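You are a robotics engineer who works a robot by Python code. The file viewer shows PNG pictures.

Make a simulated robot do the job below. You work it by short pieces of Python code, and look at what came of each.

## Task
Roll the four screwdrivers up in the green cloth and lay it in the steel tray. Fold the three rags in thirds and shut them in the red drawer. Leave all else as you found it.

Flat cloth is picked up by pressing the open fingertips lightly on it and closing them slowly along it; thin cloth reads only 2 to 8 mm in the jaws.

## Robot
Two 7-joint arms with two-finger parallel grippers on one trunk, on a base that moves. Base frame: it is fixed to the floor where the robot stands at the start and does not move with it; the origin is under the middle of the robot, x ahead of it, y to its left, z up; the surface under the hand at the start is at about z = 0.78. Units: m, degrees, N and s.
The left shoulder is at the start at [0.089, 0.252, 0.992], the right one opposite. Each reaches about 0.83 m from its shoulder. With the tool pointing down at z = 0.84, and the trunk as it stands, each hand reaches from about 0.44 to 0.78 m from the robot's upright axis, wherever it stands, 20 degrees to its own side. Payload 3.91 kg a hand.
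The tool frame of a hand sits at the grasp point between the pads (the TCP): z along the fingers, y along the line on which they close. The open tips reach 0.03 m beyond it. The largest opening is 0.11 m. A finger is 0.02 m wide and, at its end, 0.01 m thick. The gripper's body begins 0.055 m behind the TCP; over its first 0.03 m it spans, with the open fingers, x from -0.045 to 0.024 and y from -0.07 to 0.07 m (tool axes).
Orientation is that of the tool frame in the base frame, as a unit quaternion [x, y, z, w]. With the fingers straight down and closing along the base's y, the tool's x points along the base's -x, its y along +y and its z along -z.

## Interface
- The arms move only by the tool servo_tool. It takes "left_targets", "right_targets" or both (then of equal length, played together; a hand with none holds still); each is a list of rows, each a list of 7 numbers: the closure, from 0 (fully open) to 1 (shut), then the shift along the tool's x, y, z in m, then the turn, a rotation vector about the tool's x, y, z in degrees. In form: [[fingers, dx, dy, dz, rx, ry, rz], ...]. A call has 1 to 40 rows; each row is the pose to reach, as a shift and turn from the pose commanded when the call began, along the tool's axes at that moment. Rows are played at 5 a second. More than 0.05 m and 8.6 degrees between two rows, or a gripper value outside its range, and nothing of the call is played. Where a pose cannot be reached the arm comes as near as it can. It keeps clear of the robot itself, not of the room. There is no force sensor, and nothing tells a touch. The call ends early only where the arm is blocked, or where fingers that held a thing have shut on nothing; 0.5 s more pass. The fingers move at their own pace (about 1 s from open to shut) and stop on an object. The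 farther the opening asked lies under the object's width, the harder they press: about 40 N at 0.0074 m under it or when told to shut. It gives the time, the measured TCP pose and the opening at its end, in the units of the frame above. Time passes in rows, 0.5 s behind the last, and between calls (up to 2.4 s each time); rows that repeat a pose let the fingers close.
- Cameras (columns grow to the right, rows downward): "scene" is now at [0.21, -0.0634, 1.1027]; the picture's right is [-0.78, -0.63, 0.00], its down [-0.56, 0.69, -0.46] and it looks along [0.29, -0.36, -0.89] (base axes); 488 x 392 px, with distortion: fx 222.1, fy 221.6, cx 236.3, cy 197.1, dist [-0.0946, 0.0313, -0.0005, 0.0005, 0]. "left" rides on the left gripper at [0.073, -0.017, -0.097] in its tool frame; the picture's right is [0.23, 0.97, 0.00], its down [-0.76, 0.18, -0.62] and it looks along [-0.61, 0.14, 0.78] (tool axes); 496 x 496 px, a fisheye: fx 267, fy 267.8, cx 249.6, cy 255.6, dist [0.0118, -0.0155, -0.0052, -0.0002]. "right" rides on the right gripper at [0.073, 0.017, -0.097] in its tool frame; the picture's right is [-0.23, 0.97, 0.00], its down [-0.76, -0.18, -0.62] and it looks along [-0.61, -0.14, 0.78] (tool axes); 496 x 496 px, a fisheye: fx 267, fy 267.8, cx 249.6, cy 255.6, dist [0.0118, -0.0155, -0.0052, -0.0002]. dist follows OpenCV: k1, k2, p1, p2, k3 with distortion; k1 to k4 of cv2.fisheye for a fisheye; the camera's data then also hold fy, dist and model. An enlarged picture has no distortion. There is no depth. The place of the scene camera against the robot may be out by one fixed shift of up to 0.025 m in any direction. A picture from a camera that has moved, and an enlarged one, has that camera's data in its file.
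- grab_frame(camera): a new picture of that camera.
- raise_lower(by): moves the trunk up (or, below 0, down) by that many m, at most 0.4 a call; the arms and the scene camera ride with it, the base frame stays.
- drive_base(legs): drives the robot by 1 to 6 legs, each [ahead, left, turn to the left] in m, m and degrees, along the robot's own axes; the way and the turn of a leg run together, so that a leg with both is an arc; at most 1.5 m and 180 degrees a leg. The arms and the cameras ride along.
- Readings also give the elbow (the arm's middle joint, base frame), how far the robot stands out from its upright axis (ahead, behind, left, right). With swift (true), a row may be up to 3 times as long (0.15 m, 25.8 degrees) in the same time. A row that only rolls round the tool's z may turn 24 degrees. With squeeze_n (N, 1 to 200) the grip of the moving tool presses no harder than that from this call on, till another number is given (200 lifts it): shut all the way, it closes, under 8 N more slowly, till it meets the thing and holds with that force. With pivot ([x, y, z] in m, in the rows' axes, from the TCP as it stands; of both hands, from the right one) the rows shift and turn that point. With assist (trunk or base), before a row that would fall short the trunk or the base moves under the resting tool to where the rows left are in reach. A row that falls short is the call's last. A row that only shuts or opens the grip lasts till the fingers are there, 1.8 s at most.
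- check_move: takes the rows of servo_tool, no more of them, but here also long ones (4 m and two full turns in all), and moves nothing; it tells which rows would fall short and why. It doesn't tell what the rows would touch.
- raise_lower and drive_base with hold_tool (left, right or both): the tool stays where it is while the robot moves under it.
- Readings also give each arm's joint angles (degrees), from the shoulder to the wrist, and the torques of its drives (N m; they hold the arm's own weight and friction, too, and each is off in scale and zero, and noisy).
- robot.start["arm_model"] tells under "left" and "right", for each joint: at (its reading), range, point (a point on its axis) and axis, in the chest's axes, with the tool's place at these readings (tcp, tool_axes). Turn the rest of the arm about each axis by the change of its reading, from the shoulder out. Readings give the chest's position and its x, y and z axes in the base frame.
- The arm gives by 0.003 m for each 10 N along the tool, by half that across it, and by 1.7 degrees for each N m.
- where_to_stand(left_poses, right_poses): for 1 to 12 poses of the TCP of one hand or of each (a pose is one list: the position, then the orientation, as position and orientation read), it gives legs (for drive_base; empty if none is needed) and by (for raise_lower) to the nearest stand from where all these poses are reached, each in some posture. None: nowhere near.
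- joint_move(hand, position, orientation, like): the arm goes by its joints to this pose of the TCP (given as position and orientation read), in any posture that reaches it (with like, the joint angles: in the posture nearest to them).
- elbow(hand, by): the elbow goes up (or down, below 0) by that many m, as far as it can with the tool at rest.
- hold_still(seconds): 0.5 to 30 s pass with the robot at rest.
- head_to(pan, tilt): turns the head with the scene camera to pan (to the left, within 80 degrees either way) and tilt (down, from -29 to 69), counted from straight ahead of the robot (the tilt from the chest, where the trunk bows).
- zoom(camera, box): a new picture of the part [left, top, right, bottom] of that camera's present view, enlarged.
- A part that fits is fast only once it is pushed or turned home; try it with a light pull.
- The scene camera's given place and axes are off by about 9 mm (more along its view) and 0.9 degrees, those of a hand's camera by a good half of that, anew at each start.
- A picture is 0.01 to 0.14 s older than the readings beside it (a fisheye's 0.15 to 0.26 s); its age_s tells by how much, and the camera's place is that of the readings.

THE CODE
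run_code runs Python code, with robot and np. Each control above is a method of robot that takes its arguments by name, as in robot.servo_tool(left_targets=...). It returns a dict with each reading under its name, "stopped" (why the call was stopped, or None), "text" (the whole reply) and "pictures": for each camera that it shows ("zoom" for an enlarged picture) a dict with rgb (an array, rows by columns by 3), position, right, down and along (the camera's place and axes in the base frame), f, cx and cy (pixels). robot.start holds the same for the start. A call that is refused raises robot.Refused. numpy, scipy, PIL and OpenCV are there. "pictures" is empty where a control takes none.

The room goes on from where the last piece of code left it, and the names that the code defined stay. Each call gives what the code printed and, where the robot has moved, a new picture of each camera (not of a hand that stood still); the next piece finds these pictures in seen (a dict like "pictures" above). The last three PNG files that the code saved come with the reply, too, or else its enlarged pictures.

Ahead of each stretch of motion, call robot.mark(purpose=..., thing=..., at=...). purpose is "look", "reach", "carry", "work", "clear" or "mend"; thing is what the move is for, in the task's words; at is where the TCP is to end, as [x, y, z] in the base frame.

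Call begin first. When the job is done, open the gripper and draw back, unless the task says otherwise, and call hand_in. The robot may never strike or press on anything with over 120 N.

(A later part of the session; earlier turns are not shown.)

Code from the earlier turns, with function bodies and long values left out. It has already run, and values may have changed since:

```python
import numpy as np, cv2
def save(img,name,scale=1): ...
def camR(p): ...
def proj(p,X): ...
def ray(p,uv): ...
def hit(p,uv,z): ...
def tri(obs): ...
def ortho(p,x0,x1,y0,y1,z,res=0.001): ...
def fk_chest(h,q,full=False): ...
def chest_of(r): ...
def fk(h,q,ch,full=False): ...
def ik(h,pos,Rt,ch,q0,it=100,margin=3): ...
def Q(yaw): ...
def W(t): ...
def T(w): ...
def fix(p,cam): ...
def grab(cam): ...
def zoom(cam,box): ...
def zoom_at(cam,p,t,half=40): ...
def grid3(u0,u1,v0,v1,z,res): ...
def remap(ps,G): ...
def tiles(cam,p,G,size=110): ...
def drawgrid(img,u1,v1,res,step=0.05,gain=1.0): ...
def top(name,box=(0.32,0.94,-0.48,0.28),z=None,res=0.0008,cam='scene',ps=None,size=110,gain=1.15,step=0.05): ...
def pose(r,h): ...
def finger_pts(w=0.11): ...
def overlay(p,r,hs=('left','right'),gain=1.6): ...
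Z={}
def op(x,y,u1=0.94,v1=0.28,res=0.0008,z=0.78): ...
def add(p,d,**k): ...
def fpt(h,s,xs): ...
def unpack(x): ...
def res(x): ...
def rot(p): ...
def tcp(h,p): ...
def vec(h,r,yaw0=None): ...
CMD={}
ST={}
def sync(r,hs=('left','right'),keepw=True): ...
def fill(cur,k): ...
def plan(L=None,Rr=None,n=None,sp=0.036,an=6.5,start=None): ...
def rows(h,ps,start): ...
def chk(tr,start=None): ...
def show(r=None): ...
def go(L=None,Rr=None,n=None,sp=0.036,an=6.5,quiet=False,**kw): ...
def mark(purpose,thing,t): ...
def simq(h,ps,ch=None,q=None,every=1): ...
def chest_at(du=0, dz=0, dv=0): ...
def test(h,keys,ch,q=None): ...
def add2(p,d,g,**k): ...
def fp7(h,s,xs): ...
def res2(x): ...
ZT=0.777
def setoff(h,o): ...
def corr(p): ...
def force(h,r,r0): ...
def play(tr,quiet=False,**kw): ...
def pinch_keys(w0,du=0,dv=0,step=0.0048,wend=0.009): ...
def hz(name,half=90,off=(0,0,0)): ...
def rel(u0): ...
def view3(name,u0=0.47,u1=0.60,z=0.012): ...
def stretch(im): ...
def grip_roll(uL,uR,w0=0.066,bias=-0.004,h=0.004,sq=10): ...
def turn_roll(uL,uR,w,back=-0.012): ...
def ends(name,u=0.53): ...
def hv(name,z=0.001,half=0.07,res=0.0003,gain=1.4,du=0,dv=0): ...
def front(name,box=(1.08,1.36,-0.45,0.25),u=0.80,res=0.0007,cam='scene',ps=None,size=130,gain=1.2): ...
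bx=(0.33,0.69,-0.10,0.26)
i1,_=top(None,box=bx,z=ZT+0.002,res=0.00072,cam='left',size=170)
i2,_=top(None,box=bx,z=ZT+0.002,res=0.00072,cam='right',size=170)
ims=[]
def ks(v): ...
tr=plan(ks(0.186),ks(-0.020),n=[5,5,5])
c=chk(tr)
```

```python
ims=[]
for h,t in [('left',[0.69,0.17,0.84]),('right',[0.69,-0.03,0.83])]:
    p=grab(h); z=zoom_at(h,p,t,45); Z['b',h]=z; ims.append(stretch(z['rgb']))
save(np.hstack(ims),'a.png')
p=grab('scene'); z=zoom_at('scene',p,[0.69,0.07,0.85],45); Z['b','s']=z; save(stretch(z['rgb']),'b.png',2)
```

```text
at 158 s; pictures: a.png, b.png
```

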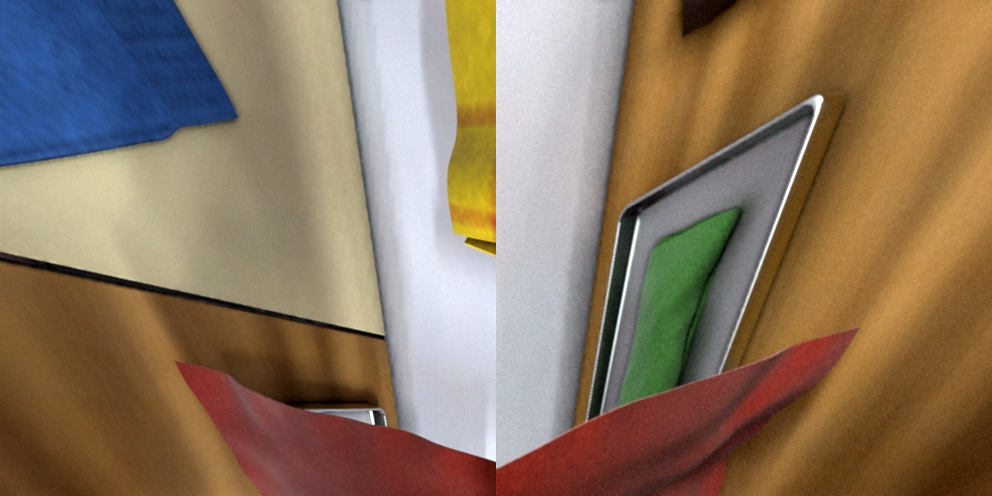

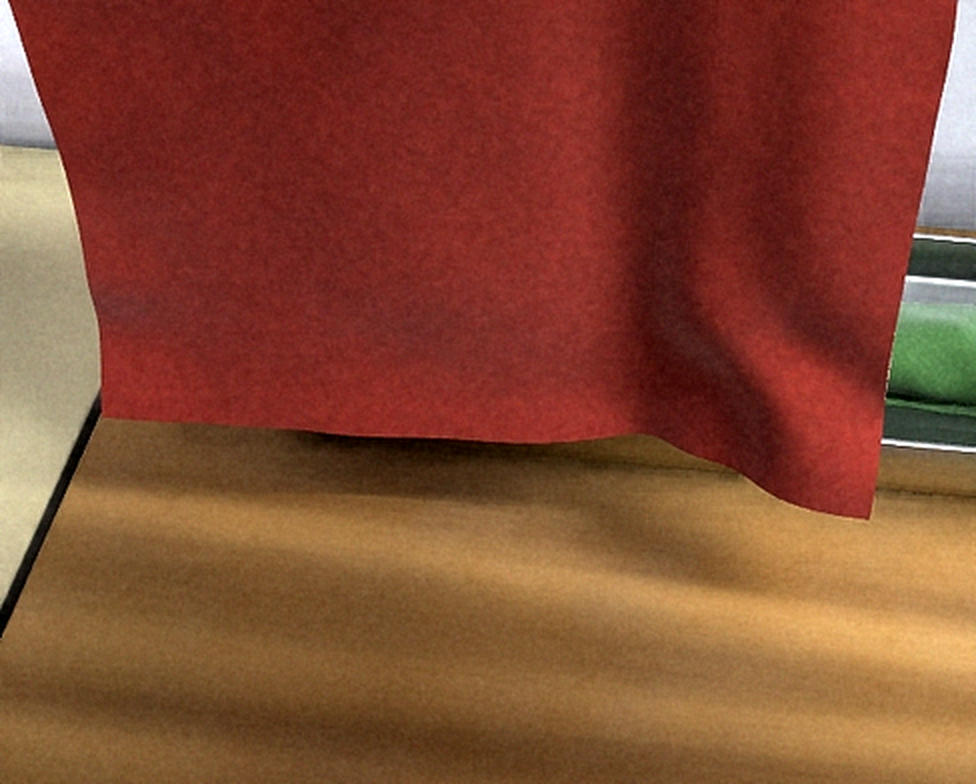

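```python
for h,a,b in [('left',(176,361),(51,209)),('right',(362,329),(434.5,259.5))]:
    X,e=tri([(Z['b',h],a),(Z['b','s'],b)]); print(h,T(X)-[0,0,ZT],e)
```

```text
left [0.6845 0.1964 0.0569] [0.003380460872811049, 0.003380460872811078]
right [ 0.6641 -0.0534  0.0614] [0.001003777005583786, 0.001003777005583841]
at 158 s; pictures: none, as the robot has not moved
```

```python
mark('work','red rag: lay it out',[0.37,0.186,0.06])
ks=[dict(u=0.685,h=0.32,lean=-66),dict(u=0.66,h=0.303,lean=-64),dict(u=0.615,h=0.29,lean=-60),dict(u=0.55,h=0.24,lean=-48),dict(u=0.46,h=0.16,lean=-25),dict(u=0.368,h=0.06,lean=0)]
tr=plan(ks,ks,n=[4,3,3,4,5,6])
c=chk(tr); print(c)
if 'every row' in c:
    play(tr)
    bx=(0.33,0.69,-0.10,0.26)
    i1,_=top(None,box=bx,z=ZT+0.002,res=0.00072,cam='left',size=170); i2,_=top(None,box=bx,z=ZT+0.002,res=0.00072,cam='right',size=170)
    save(np.hstack([drawgrid(i,bx[1],bx[3],0.00072,0.04,1.5) for i in (i1,i2)]),'a.png')
    ims=[]
    for h,t in [('left',[0.61,0.16,ZT]),('right',[0.63,0.0,ZT])]:
        p=grab(h); z=zoom_at(h,p,t,50); ims.append(stretch(z['rgb'][::-1,::-1]))
    save(np.hstack(ims),'b.png')
    img,_=top('c.png',box=(0.33,0.70,-0.15,0.30),z=ZT+0.002,res=0.0005,step=0.02,gain=1.3)
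```

```text
every row is in reach
25 rows
L at [0.3674 0.1859 0.0597] [-90.2   0.1   0.1] w 0.0020 err mm [-0.6 -0.1 -0.3] [0.  0.1 0.2] q [ 95  54 -84 139  73 -92  -6] tq [12.3  2.4  5.3  2.9 -0.  -0.1]
R at [ 0.3684 -0.0196  0.0596] [90.2  0.2  0.1] w 0.0020 err mm [ 0.4  0.4 -0.4] [-0.1  0.2 -0. ] q [103  13 -93 119  76 -91  16] tq [16.1 -0.4  7.9  1.4  0.  -0.1]
t 163.3 base [ 0.04  -0.015] -23.3 chest [ 0.085 -0.014  1.148] stopped: None
at 163 s; pictures: scene, right, left, a.png, b.png, c.png
```

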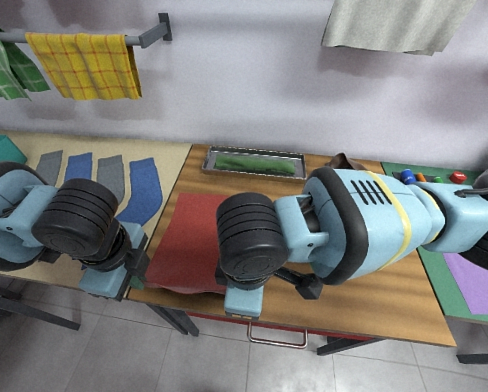

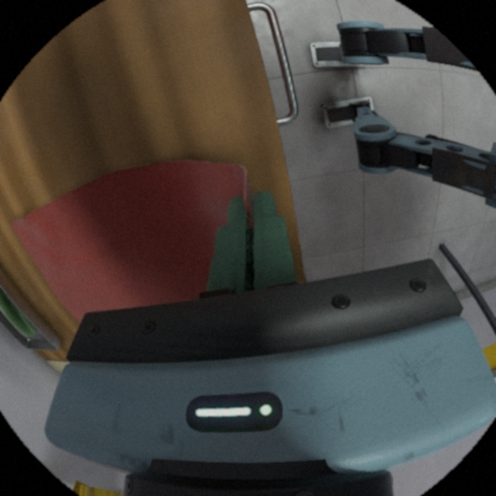

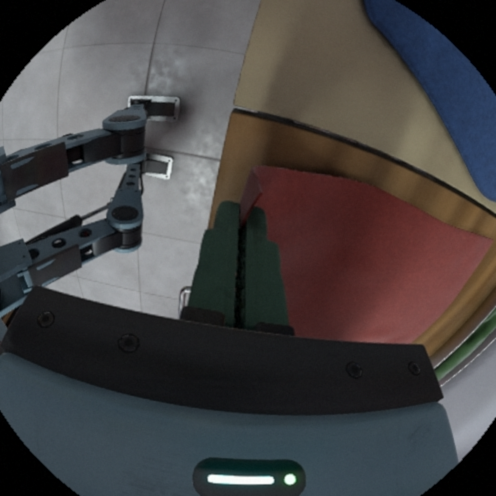

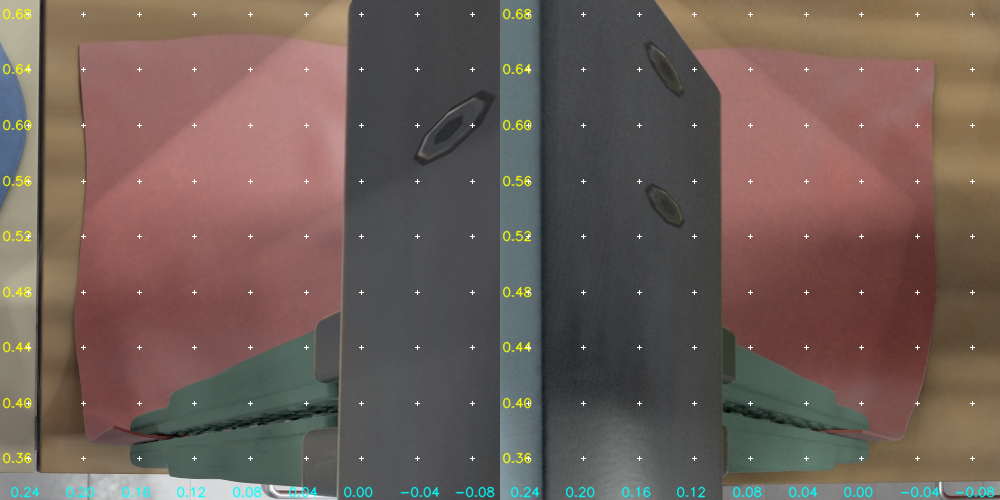

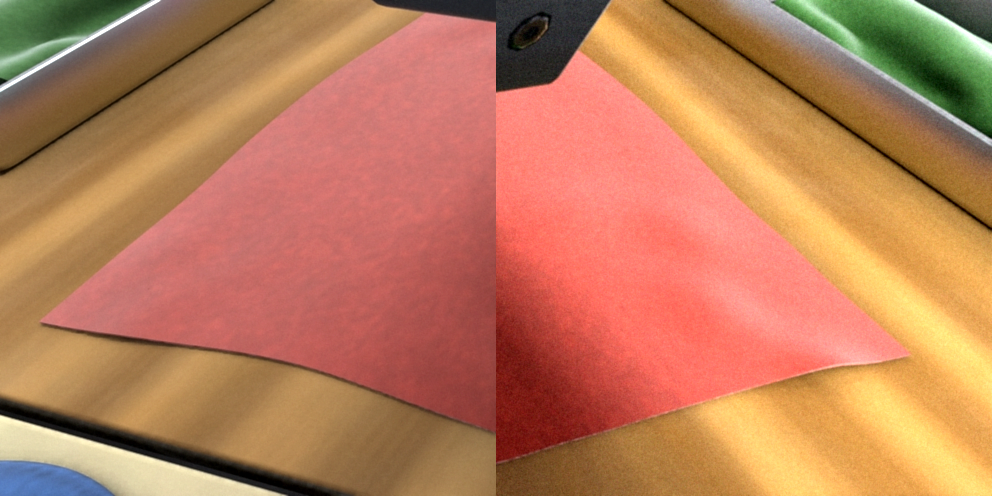

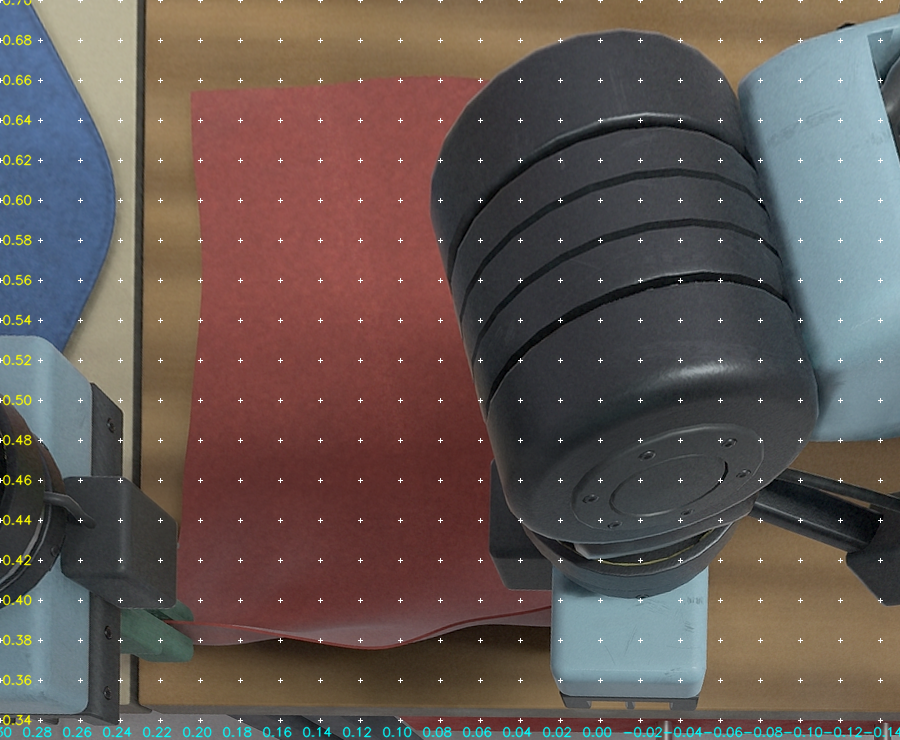

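```python
mark('work','red rag: first fold',[0.517,0.186,0.011])
def fold1(ue):
    return [dict(u=ue-0.115,h=0.064,lean=5),dict(u=ue-0.06,h=0.056,lean=16),dict(u=ue-0.018,h=0.032,lean=26),dict(u=ue,h=0.013,lean=30)]
def rel1(ue,s=1):
    return [dict(u=ue+s*0.001,h=0.014,w=0.014,lean=s*26),dict(u=ue+s*0.016,h=0.011,w=0.02,lean=s*14),dict(u=ue+s*0.04,h=0.008,lean=0)]
tr=plan(fold1(0.516)+rel1(0.516)+[dict(u=0.60,h=0.03,w=0.028),dict(u=0.635,v=0.182,h=0.016)],fold1(0.510)+rel1(0.510)+[dict(u=0.595,h=0.03,w=0.028),dict(u=0.629,v=-0.030,h=0.016)],n=[2,3,3,3,2,3,3,3,3])
for h in tr:
    ww=tr[h][:,6]; ww[(ww>1e-6)&(ww<0.012)]=0.012
c=chk(tr); print(c)
if 'every row' in c:
    play(tr)
    hv('a.png')
    img,_=top('c.png',box=(0.33,0.70,-0.15,0.30),z=ZT+0.004,res=0.0005,step=0.02,gain=1.3)
```

```text
every row is in reach
25 rows
L at [0.6345 0.1817 0.0157] [-90.3   0.3   0.1] w 0.0264 err mm [-0.5 -0.3 -0.3] [-0.1  0.3  0.1] q [100  29 -83  73  77 -85 -46] tq [19.7  2.   6.2  2.4 -0.2  0. ]
R at [ 0.63   -0.0308  0.0159] [90.2  0.2  0.1] w 0.0264 err mm [ 1.  -0.8 -0.1] [-0.1  0.2 -0. ] q [104   2 -91  56  80 -82 -36] tq [23.2 -0.7  6.6  0.8 -0.   0. ]
t 168.9 base [ 0.04  -0.015] -23.3 chest [ 0.085 -0.014  1.147] stopped: None
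at 169 s; pictures: scene, right, left, a.png, c.png
```

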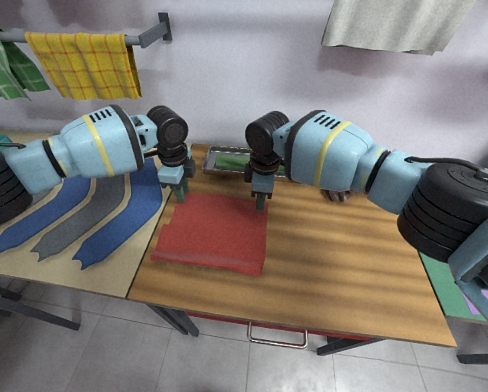

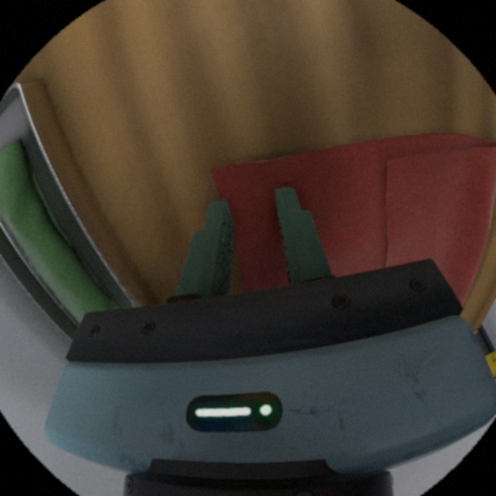

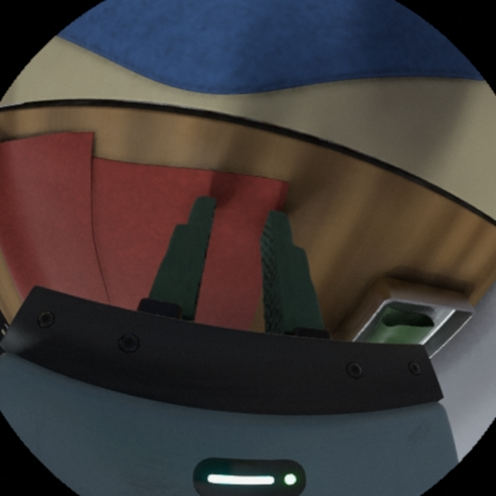

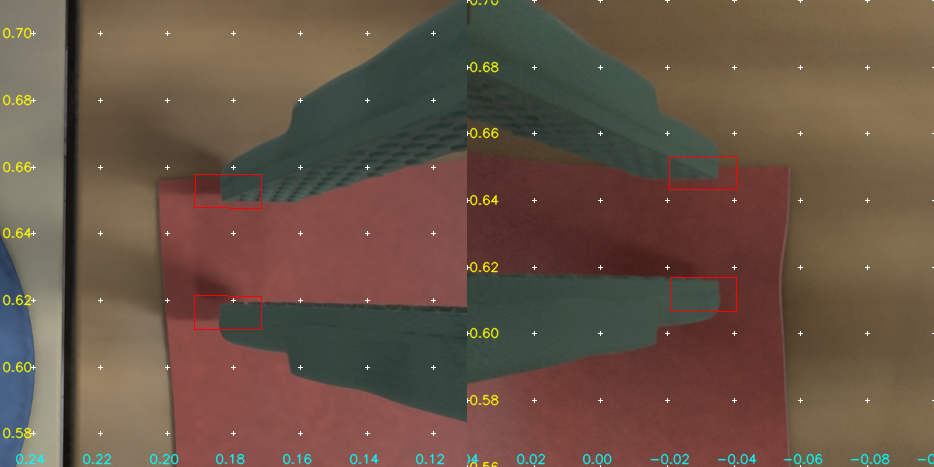

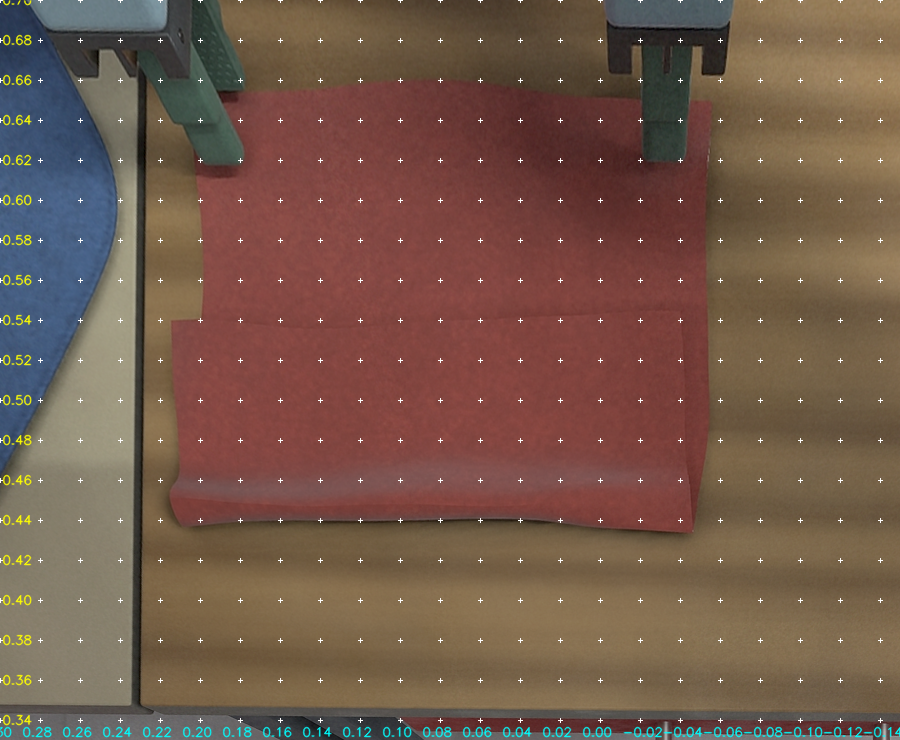

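```python
def press(hs=('left','right'),h0=0.0,target=0.0025,n=3):
    r=go(*[[dict(h=h0)] if h in hs else None for h in ('left','right')],n=[n],quiet=True)
    for it in range(2):
        e={h:vec(h,r,CMD[h][3])[2]-CMD[h][2] for h in hs}; print('press',{h:(round(e[h]*1000,1),round(CMD[h][2],4)) for h in hs})
        ks={h:[dict(dh=(e[h]-target) if e[h]>0.0006 else -0.003)] for h in hs if not target-0.0008<e[h]<target+0.002}
        if not ks: break
        r=go(ks.get('left'),ks.get('right'),quiet=True)
    return r
mark('work','red rag: pinch the far edge',[0.623,0.182,0.0])
press()
r=go(pinch_keys(0.027,-0.009),pinch_keys(0.027,-0.009),squeeze_n=40)
hz('a.png')
```

```text
press {'left': (np.float64(3.0), np.float64(0.0)), 'right': (np.float64(0.9), np.float64(0.0))}
press {'left': (np.float64(3.0), np.float64(0.0)), 'right': (np.float64(2.4), np.float64(-0.0016))}
6 rows
L at [0.6273 0.1801 0.0031] [-90.3  -0.1   0.3] w 0.0000 err mm [ 1.3 -1.9  3.1] [-0.1 -0.1  0.4] q [ 98  30 -83  75  75 -84 -45] tq [15.4  1.3  3.7  1.9  0.2 -0.2]
R at [ 0.6214 -0.0301  0.0009] [90.2 -0.4  0.2] w 0.0000 err mm [ 1.4 -0.1  2.5] [-0.1 -0.4  0. ] q [102   3 -91  59  78 -81 -34] tq [18.7 -0.7  5.   1.   0.2 -0.4]
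t 173.1 base [ 0.04  -0.015] -23.3 chest [ 0.085 -0.014  1.147] stopped: None
at 173 s; pictures: scene, right, left, a.png
```

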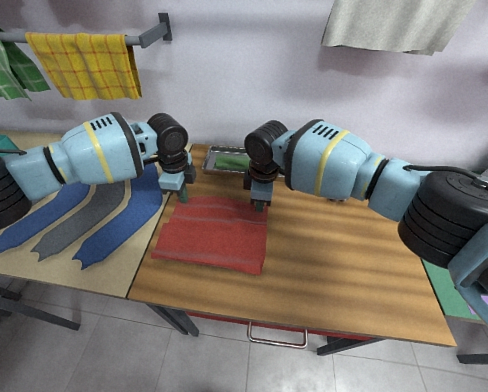

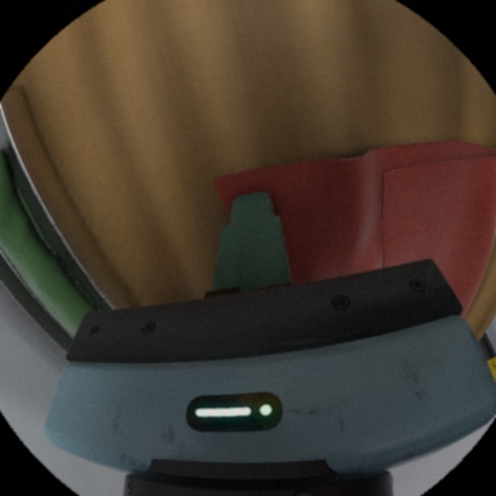

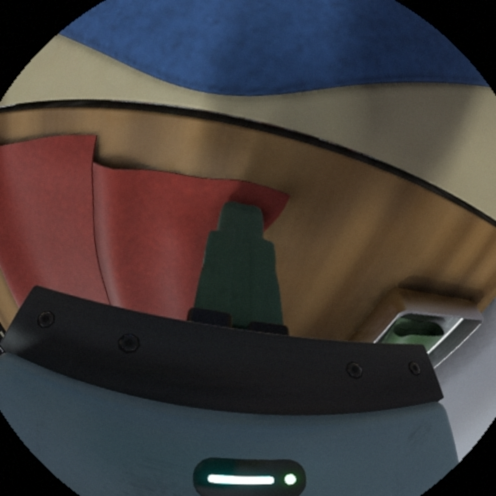

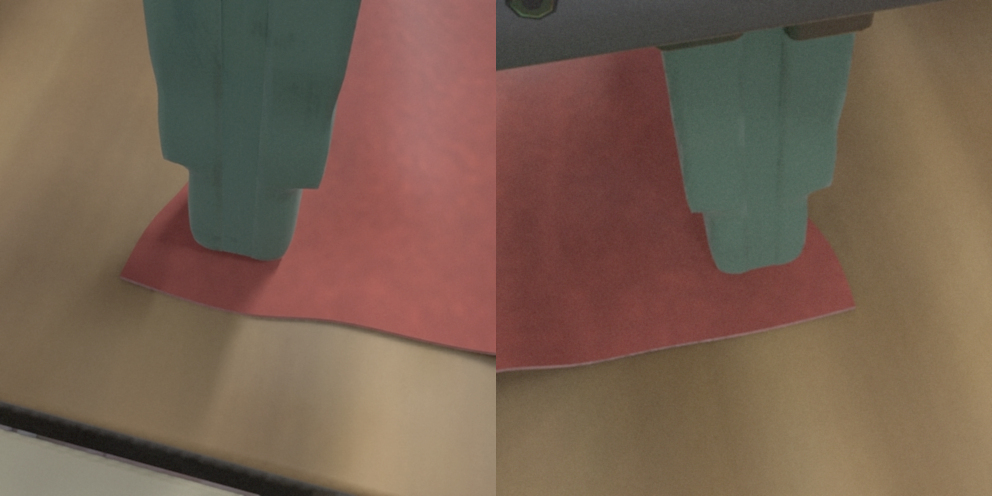

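```python
mark('mend','red rag: pinch the far edge',[0.62,0.182,0.0])
r=go([dict(h=0.012),dict(u=0.622,w=0.048)],[dict(h=0.011),dict(u=0.616,w=0.048)],n=[2,3])
hv('a.png')
img,_=top('c.png',box=(0.40,0.70,-0.15,0.30),z=ZT+0.004,res=0.0005,step=0.02,gain=1.3)
```

```text
5 rows
L at [0.6221 0.1813 0.0111] [-90.2   0.1   0.2] w 0.0482 err mm [ 0.1 -0.7 -0.9] [0.  0.1 0.3] q [ 99  31 -83  77  76 -85 -44] tq [20.2  1.7  6.9  2.3 -0.  -0.1]
R at [ 0.6172 -0.0305  0.0107] [90.2 -0.1  0.2] w 0.0482 err mm [ 1.2 -0.5 -0.3] [-0.1 -0.1  0.1] q [103   4 -91  61  79 -82 -33] tq [22.6 -1.2  7.   0.5  0.  -0.1]
t 174.8 base [ 0.04  -0.015] -23.3 chest [ 0.085 -0.014  1.147] stopped: None
at 175 s; pictures: scene, right, left, a.png, c.png
```

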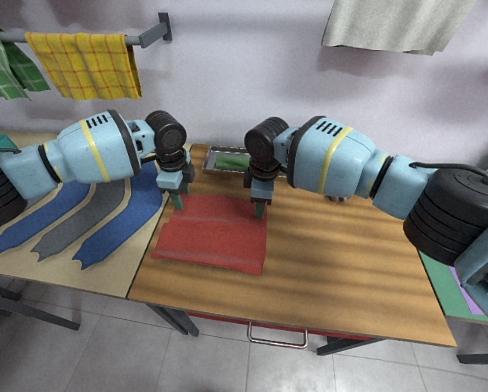

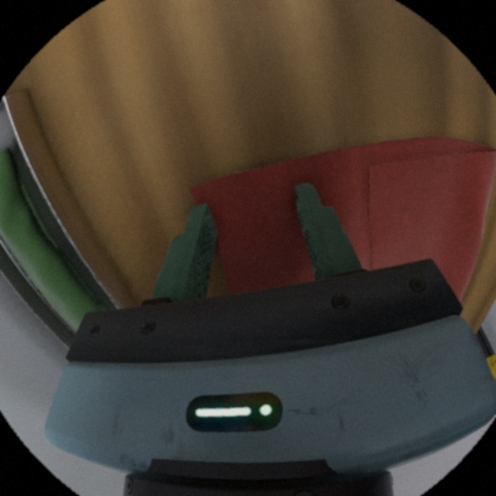

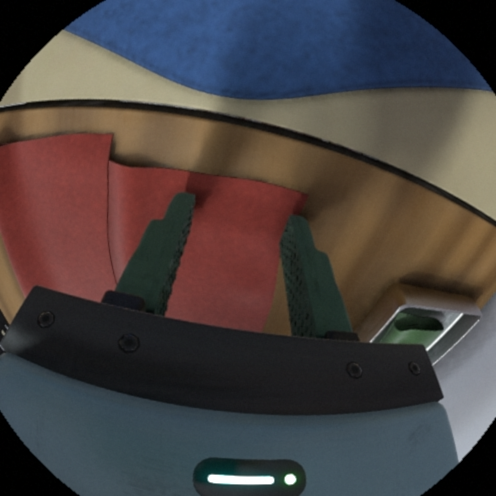

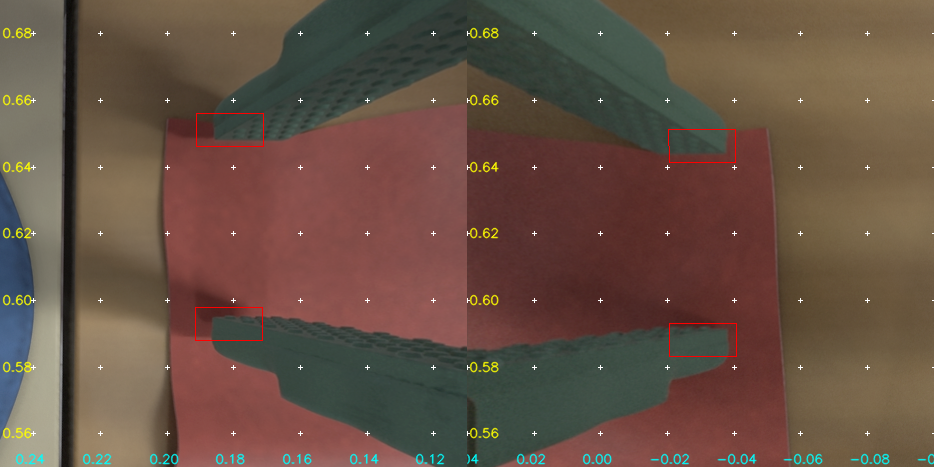

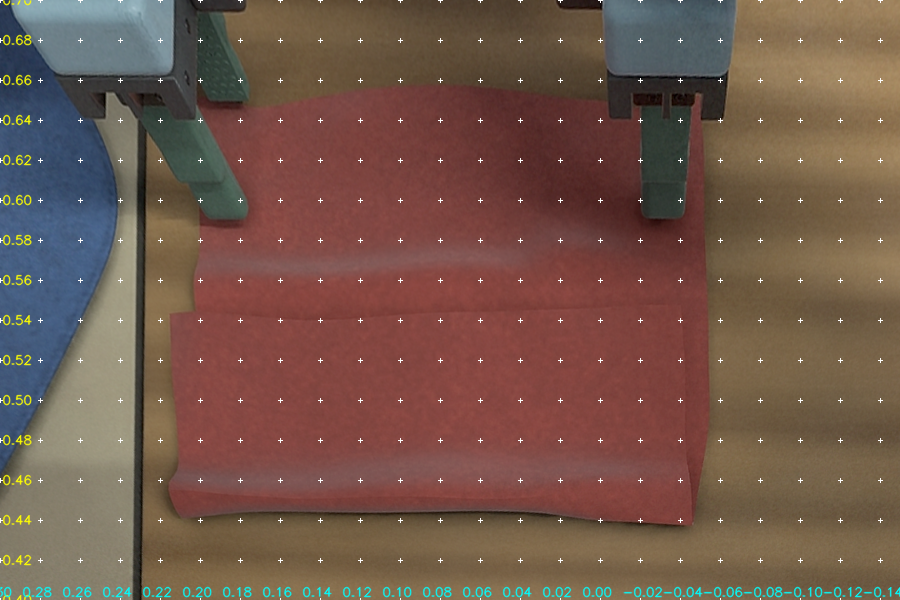

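```python
go([dict(u=0.617,v=0.179,h=0.006)],[dict(u=0.611,v=-0.030,h=0.005)],n=[2],quiet=True)
go([dict(h=0.0)],[dict(h=-0.002)],n=[2])
def close_keys(w0,step=0.005,wend=0.009):
    n=int(np.ceil((w0-wend)/step)); return [dict(w=w0-(w0-wend)*(i+1)/n) for i in range(n)]+[dict(w=0),{}]
r=go(close_keys(0.048),close_keys(0.048),squeeze_n=40)
hz('a.png')
```

```text
2 rows
L at [0.6171 0.1786 0.0033] [-90.3  -0.1   0.2] w 0.0479 err mm [ 0.1 -0.4  3.3] [-0.1 -0.1  0.3] q [ 99  31 -84  78  76 -83 -43] tq [16.2  0.7  4.5  1.6 -0.1  0.1]
R at [ 0.6115 -0.0301  0.0009] [90.2 -0.4  0.1] w 0.0482 err mm [ 0.5 -0.1  2.9] [-0.1 -0.4 -0.1] q [102   5 -91  62  78 -81 -32] tq [18.4 -1.   5.2  0.4  0.1 -0. ]
t 176.2 base [ 0.04  -0.015] -23.3 chest [ 0.084 -0.014  1.148] stopped: None
10 rows
L at [0.6173 0.178  0.0032] [-90.2  -0.4   0.3] w 0.0026 err mm [ 0.3 -1.   3.2] [ 0.  -0.4  0.3] q [ 98  31 -84  78  75 -83 -43] tq [15.6  2.   4.1  1.7  0.  -0.3]
R at [ 0.6122 -0.03    0.0009] [90.4 -0.3 -0.2] w 0.0026 err mm [1.2 0.  2.9] [ 0.2 -0.3 -0.4] q [103   5 -93  62  79 -80 -32] tq [19.8 -0.3  5.3  0.1 -0.  -0.3]
t 184.9 base [ 0.04  -0.015] -23.3 chest [ 0.085 -0.014  1.147] stopped: None
at 185 s; pictures: scene, right, left, a.png
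```

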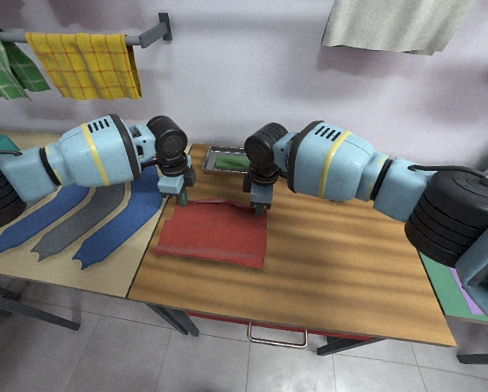

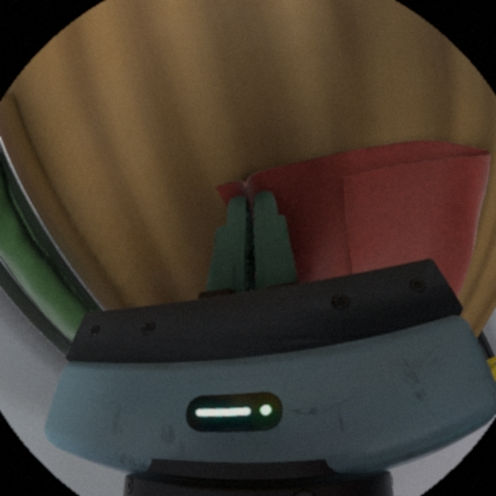

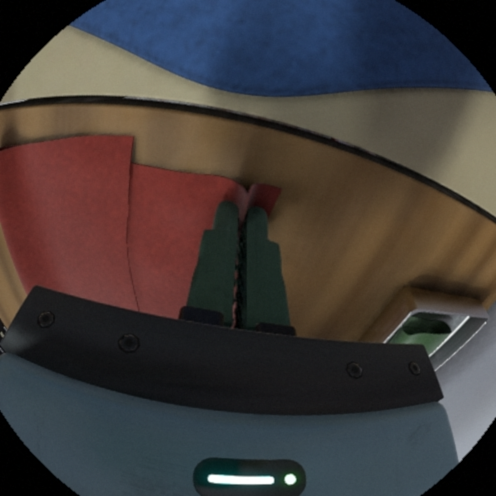

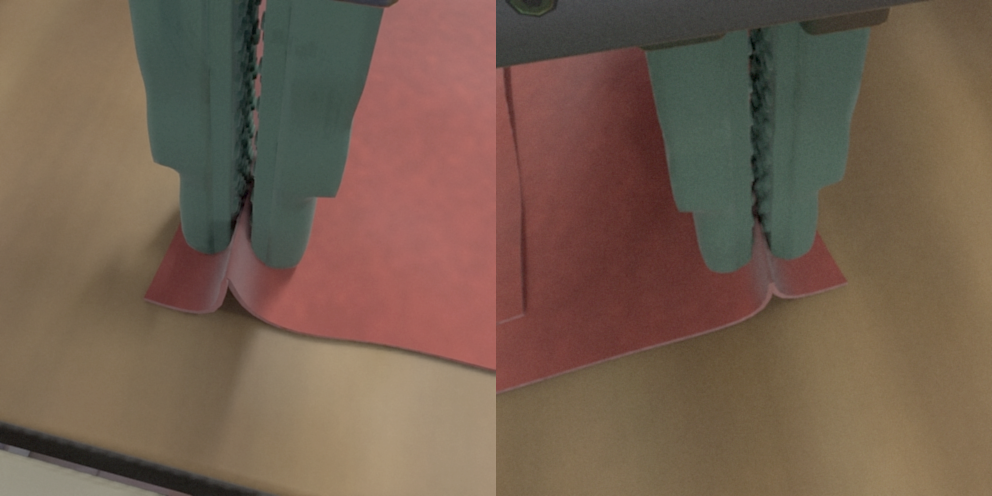

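```python
img,_=top('c.png',box=(0.40,0.70,-0.15,0.30),z=ZT+0.004,res=0.0005,step=0.02,gain=1.3)
bx=(0.42,0.68,-0.10,0.26)
i1,_=top(None,box=bx,z=ZT+0.004,res=0.00072,cam='left',size=170); i2,_=top(None,box=bx,z=ZT+0.004,res=0.00072,cam='right',size=170)
save(np.hstack([drawgrid(i,bx[1],bx[3],0.00072,0.04,1.5) for i in (i1,i2)]),'a.png')
```

```text
at 185 s; pictures: c.png, a.png
```

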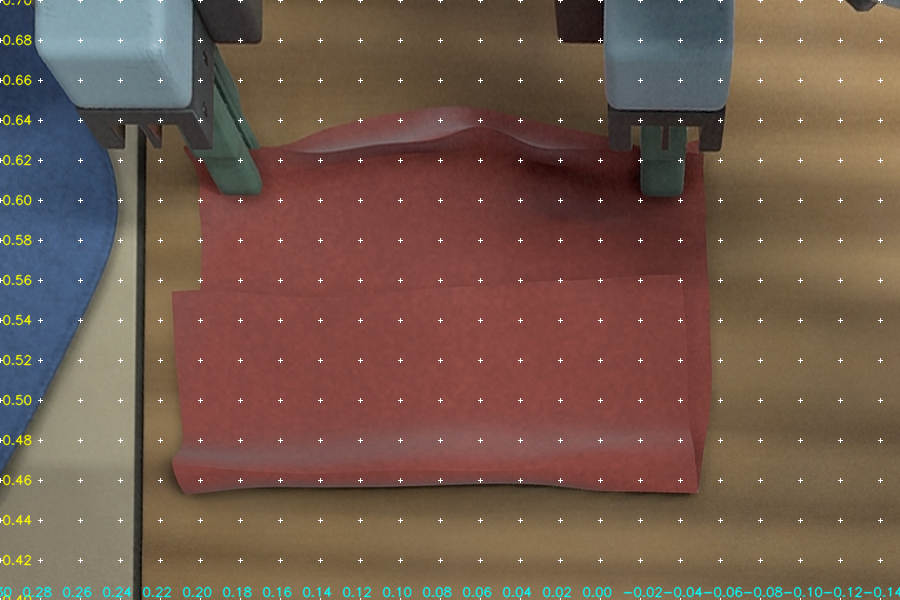

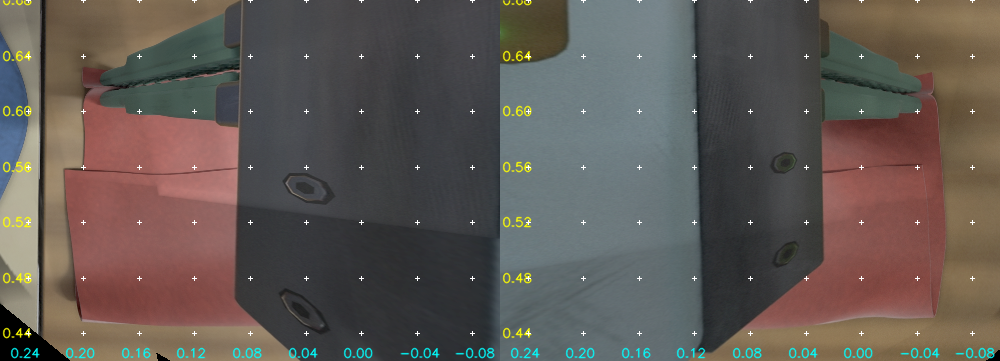

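```python
mark('work','red rag: second fold',[0.511,0.179,0.015])
def fold2(u0,ue):
    m=(u0+ue)/2; rad=(u0-ue)/2
    return [dict(u=u0-0.012,h=0.6*rad,lean=-6),dict(u=m,h=0.95*rad+0.002,lean=-18),dict(u=ue+0.013,h=0.65*rad+0.004,lean=-30),dict(u=ue,h=0.016,lean=-35)]
def rel2(ue):
    return [dict(u=ue+0.011,h=0.02,w=0.032,lean=-26),dict(u=ue+0.013,h=0.013,lean=-10),dict(u=ue-0.03,h=0.014,lean=-3),dict(u=ue-0.055,h=0.021,lean=0),dict(u=ue-0.045,h=0.05)]
tr=plan(fold2(0.617,0.511)+rel2(0.511),fold2(0.612,0.521)+rel2(0.521),n=[3,3,3,3,3,2,4,3,3])
for h in tr:
    ww=tr[h][:,6]; ww[(ww>1e-6)&(ww<0.012)]=0.012
c=chk(tr); print(c)
if 'every row' in c:
    play(tr)
    bx=(0.38,0.64,-0.10,0.26)
    i1,_=top(None,box=bx,z=ZT+0.006,res=0.00072,cam='left',size=170); i2,_=top(None,box=bx,z=ZT+0.006,res=0.00072,cam='right',size=170)
    save(np.hstack([drawgrid(i,bx[1],bx[3],0.00072,0.04,1.5) for i in (i1,i2)]),'a.png')
    img,_=top('c.png',box=(0.38,0.64,-0.15,0.30),z=ZT+0.006,res=0.0005,step=0.02,gain=1.3)
    hz('b.png',120,off=(0.03,0,-0.045))
```

```text
every row is in reach
28 rows
L at [0.4665 0.178  0.0498] [-90.3   0.1  -0.1] w 0.0320 err mm [ 0.5 -1.  -0.2] [-0.1  0.1  0. ] q [100  47 -85 118  76 -89 -19] tq [15.3  2.7  6.4  2.8 -0.1 -0.1]
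R at [ 0.4764 -0.0298  0.0504] [90.2  0.  -0. ] w 0.0320 err mm [0.4 0.2 0.4] [-0.1  0.  -0.2] q [106  15 -93 101  78 -87  -4] tq [19.3 -0.5  8.4  0.8 -0.  -0.1]
t 191.0 base [ 0.04  -0.015] -23.3 chest [ 0.085 -0.014  1.147] stopped: None
at 191 s; pictures: scene, right, left, a.png, c.png, b.png
```

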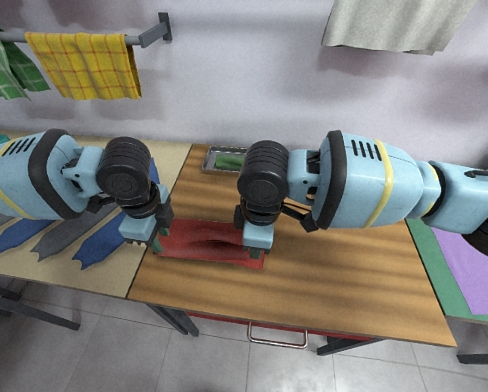

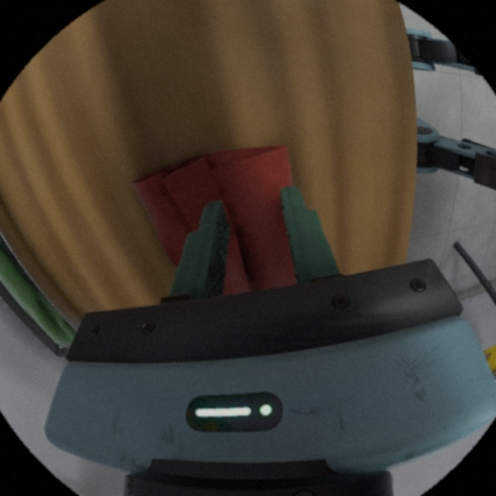

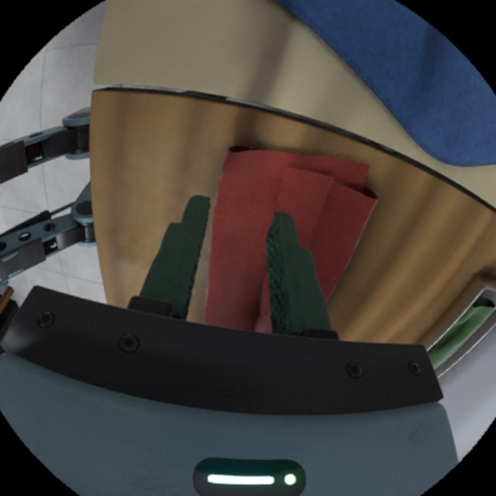

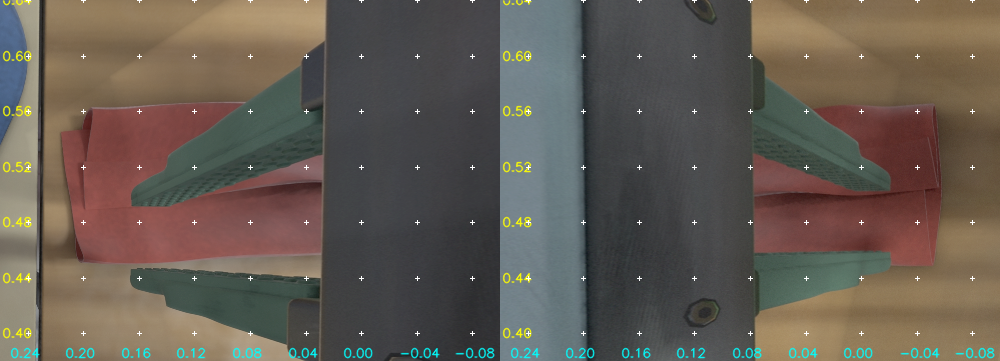

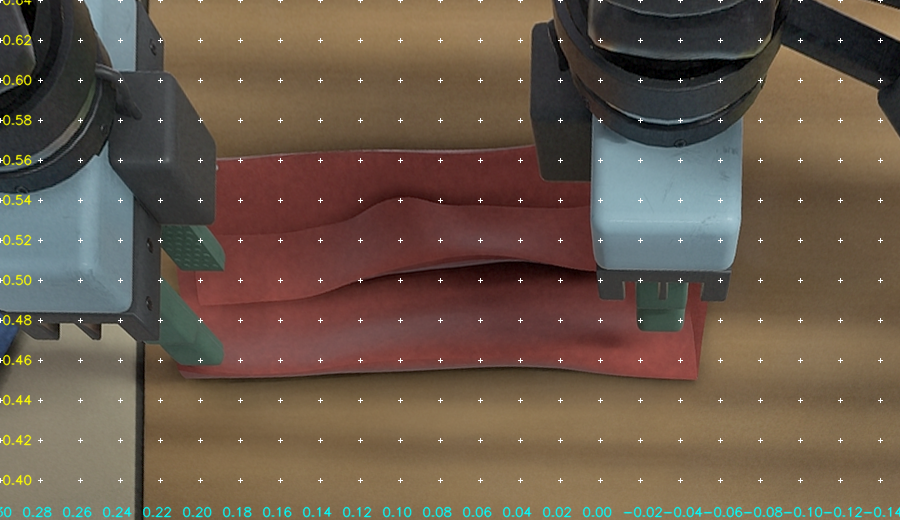

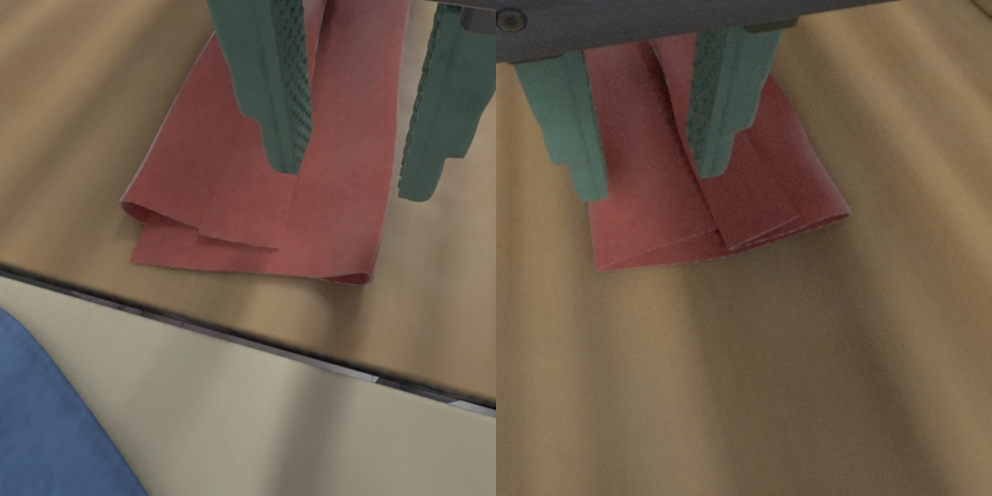

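```python
mark('mend','red rag: hem doubled back',[0.556,0.075,0.03])
tr=plan([dict(u=0.53,v=0.215,h=0.05,w=0)],[dict(u=0.557,v=0.078,h=0.03,w=0)],n=[6])
c=chk(tr); print(c)
if 'every row' in c:
    play(tr)
    bx=(0.44,0.59,-0.07,0.23)
    i1,_=top(None,box=bx,z=ZT+0.008,res=0.00032,cam='left',size=170); i2,_=top(None,box=bx,z=ZT+0.008,res=0.00032,cam='right',size=170)
    i3,_=top(None,box=bx,z=ZT+0.008,res=0.00032,size=80)
    save(np.vstack([drawgrid(i,bx[1],bx[3],0.00032,0.02,1.5) for i in (i1,i2,i3)]),'a.png')
    ims=[]
    for h,t in [('left',[0.52,0.16,ZT+0.01]),('right',[0.53,0.05,ZT+0.01])]:
        p=grab(h); z=zoom_at(h,p,t,90); ims.append(stretch(z['rgb'][::-1,::-1]))
    save(np.hstack(ims),'b.png')
```

```text
every row is in reach
6 rows
L at [0.5306 0.2147 0.049 ] [-90.3   0.4   0. ] w 0.0000 err mm [ 0.6 -0.3 -1. ] [-0.1  0.4  0.1] q [100  46 -84 105  78 -88 -32] tq [17.1  2.4  7.1  2.1 -0.2 -0.1]
R at [0.5575 0.0782 0.029 ] [90.3  0.   0.3] w 0.0000 err mm [ 0.5  0.2 -1. ] [0.1 0.  0.1] q [104  -9 -92  60  79 -84 -21] tq [21.3 -1.2  6.6  0.8 -0.   0. ]
t 192.7 base [ 0.04  -0.015] -23.3 chest [ 0.085 -0.014  1.147] stopped: None
at 193 s; pictures: scene, right, left, a.png, b.png
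```

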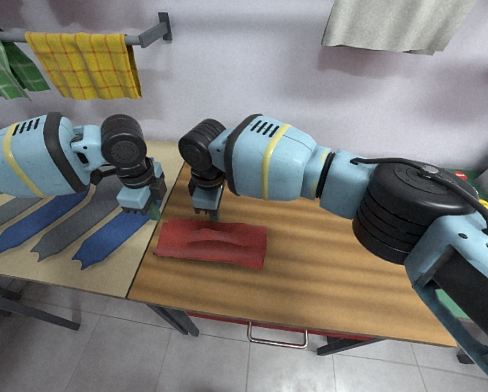

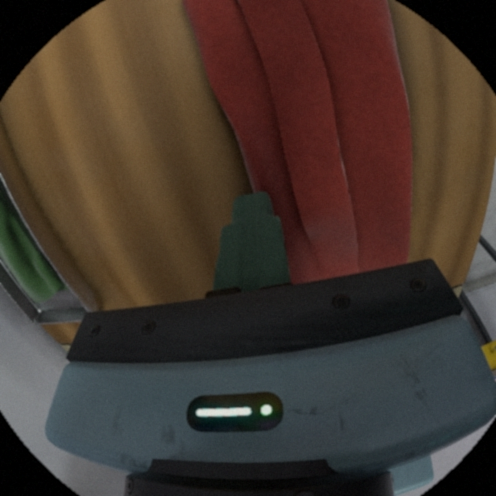

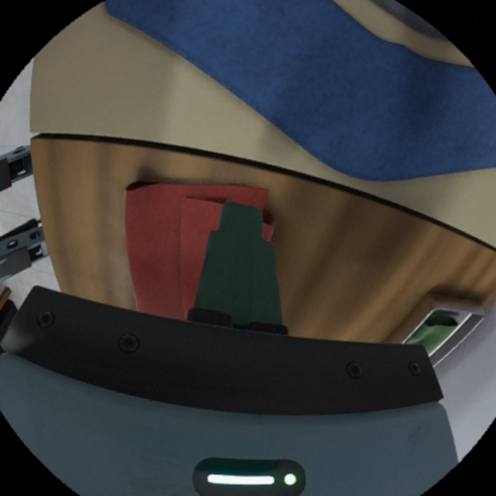

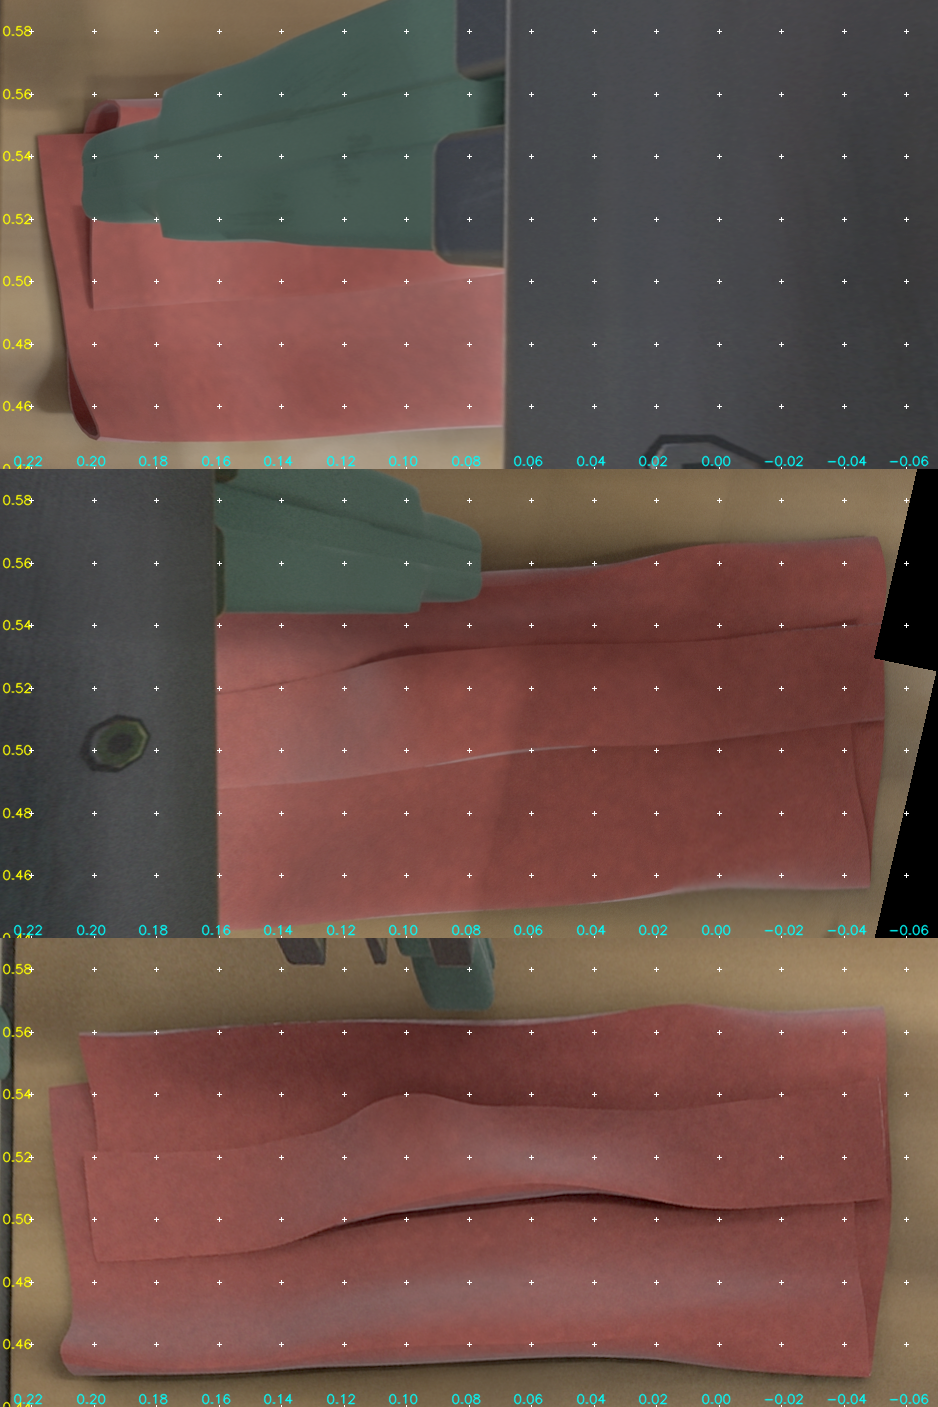

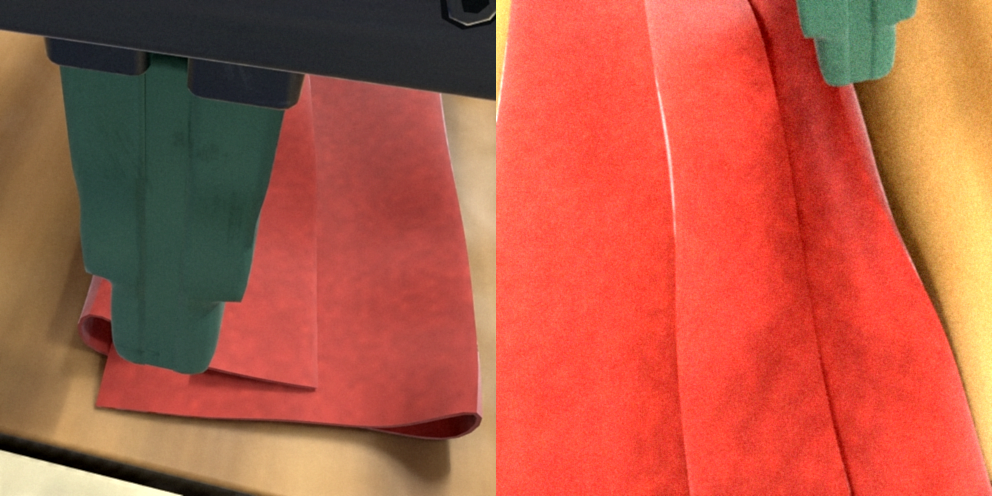

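```python
mark('mend','red rag: hem doubled back',[0.485,-0.05,0.007])
tr=plan(None,[dict(u=0.5505,v=0.093,h=0.02),dict(h=0.0065),dict(u=0.515,v=0.091),dict(u=0.492,v=0.083),dict(u=0.489,v=0.05),dict(u=0.496,v=-0.05),dict(u=0.49,v=-0.075,h=0.035)],n=[2,2,4,3,3,7,2])
c=chk(tr); print(c)
def ragview(bx,z=0.008,name='a.png',res=0.00032):
    i1,_=top(None,box=bx,z=ZT+z,res=res,cam='left',size=170); i2,_=top(None,box=bx,z=ZT+z,res=res,cam='right',size=170)
    i3,_=top(None,box=bx,z=ZT+z,res=res,size=80)
    save(np.vstack([drawgrid(i,bx[1],bx[3],res,0.02,1.5) for i in (i1,i2,i3)]),name)
if 'every row' in c:
    play(tr)
    ragview((0.43,0.58,-0.07,0.23))
```

```text
every row is in reach
23 rows
L at [0.5302 0.2148 0.0494] [-90.2   0.3  -0. ] w 0.0000 err mm [ 0.2 -0.2 -0.6] [0.  0.3 0. ] q [100  47 -84 105  78 -88 -32] tq [17.   1.8  7.4  2.1 -0.1 -0.1]
R at [ 0.4905 -0.0752  0.0343] [90.3  0.   0.3] w 0.0000 err mm [ 0.5 -0.2 -0.7] [0.1 0.  0.1] q [106  22 -95 103  78 -84  -9] tq [19.7 -0.6  8.4  0.6  0.1 -0.2]
t 197.8 base [ 0.04  -0.015] -23.3 chest [ 0.085 -0.014  1.148] stopped: None
at 198 s; pictures: scene, right, a.png
```

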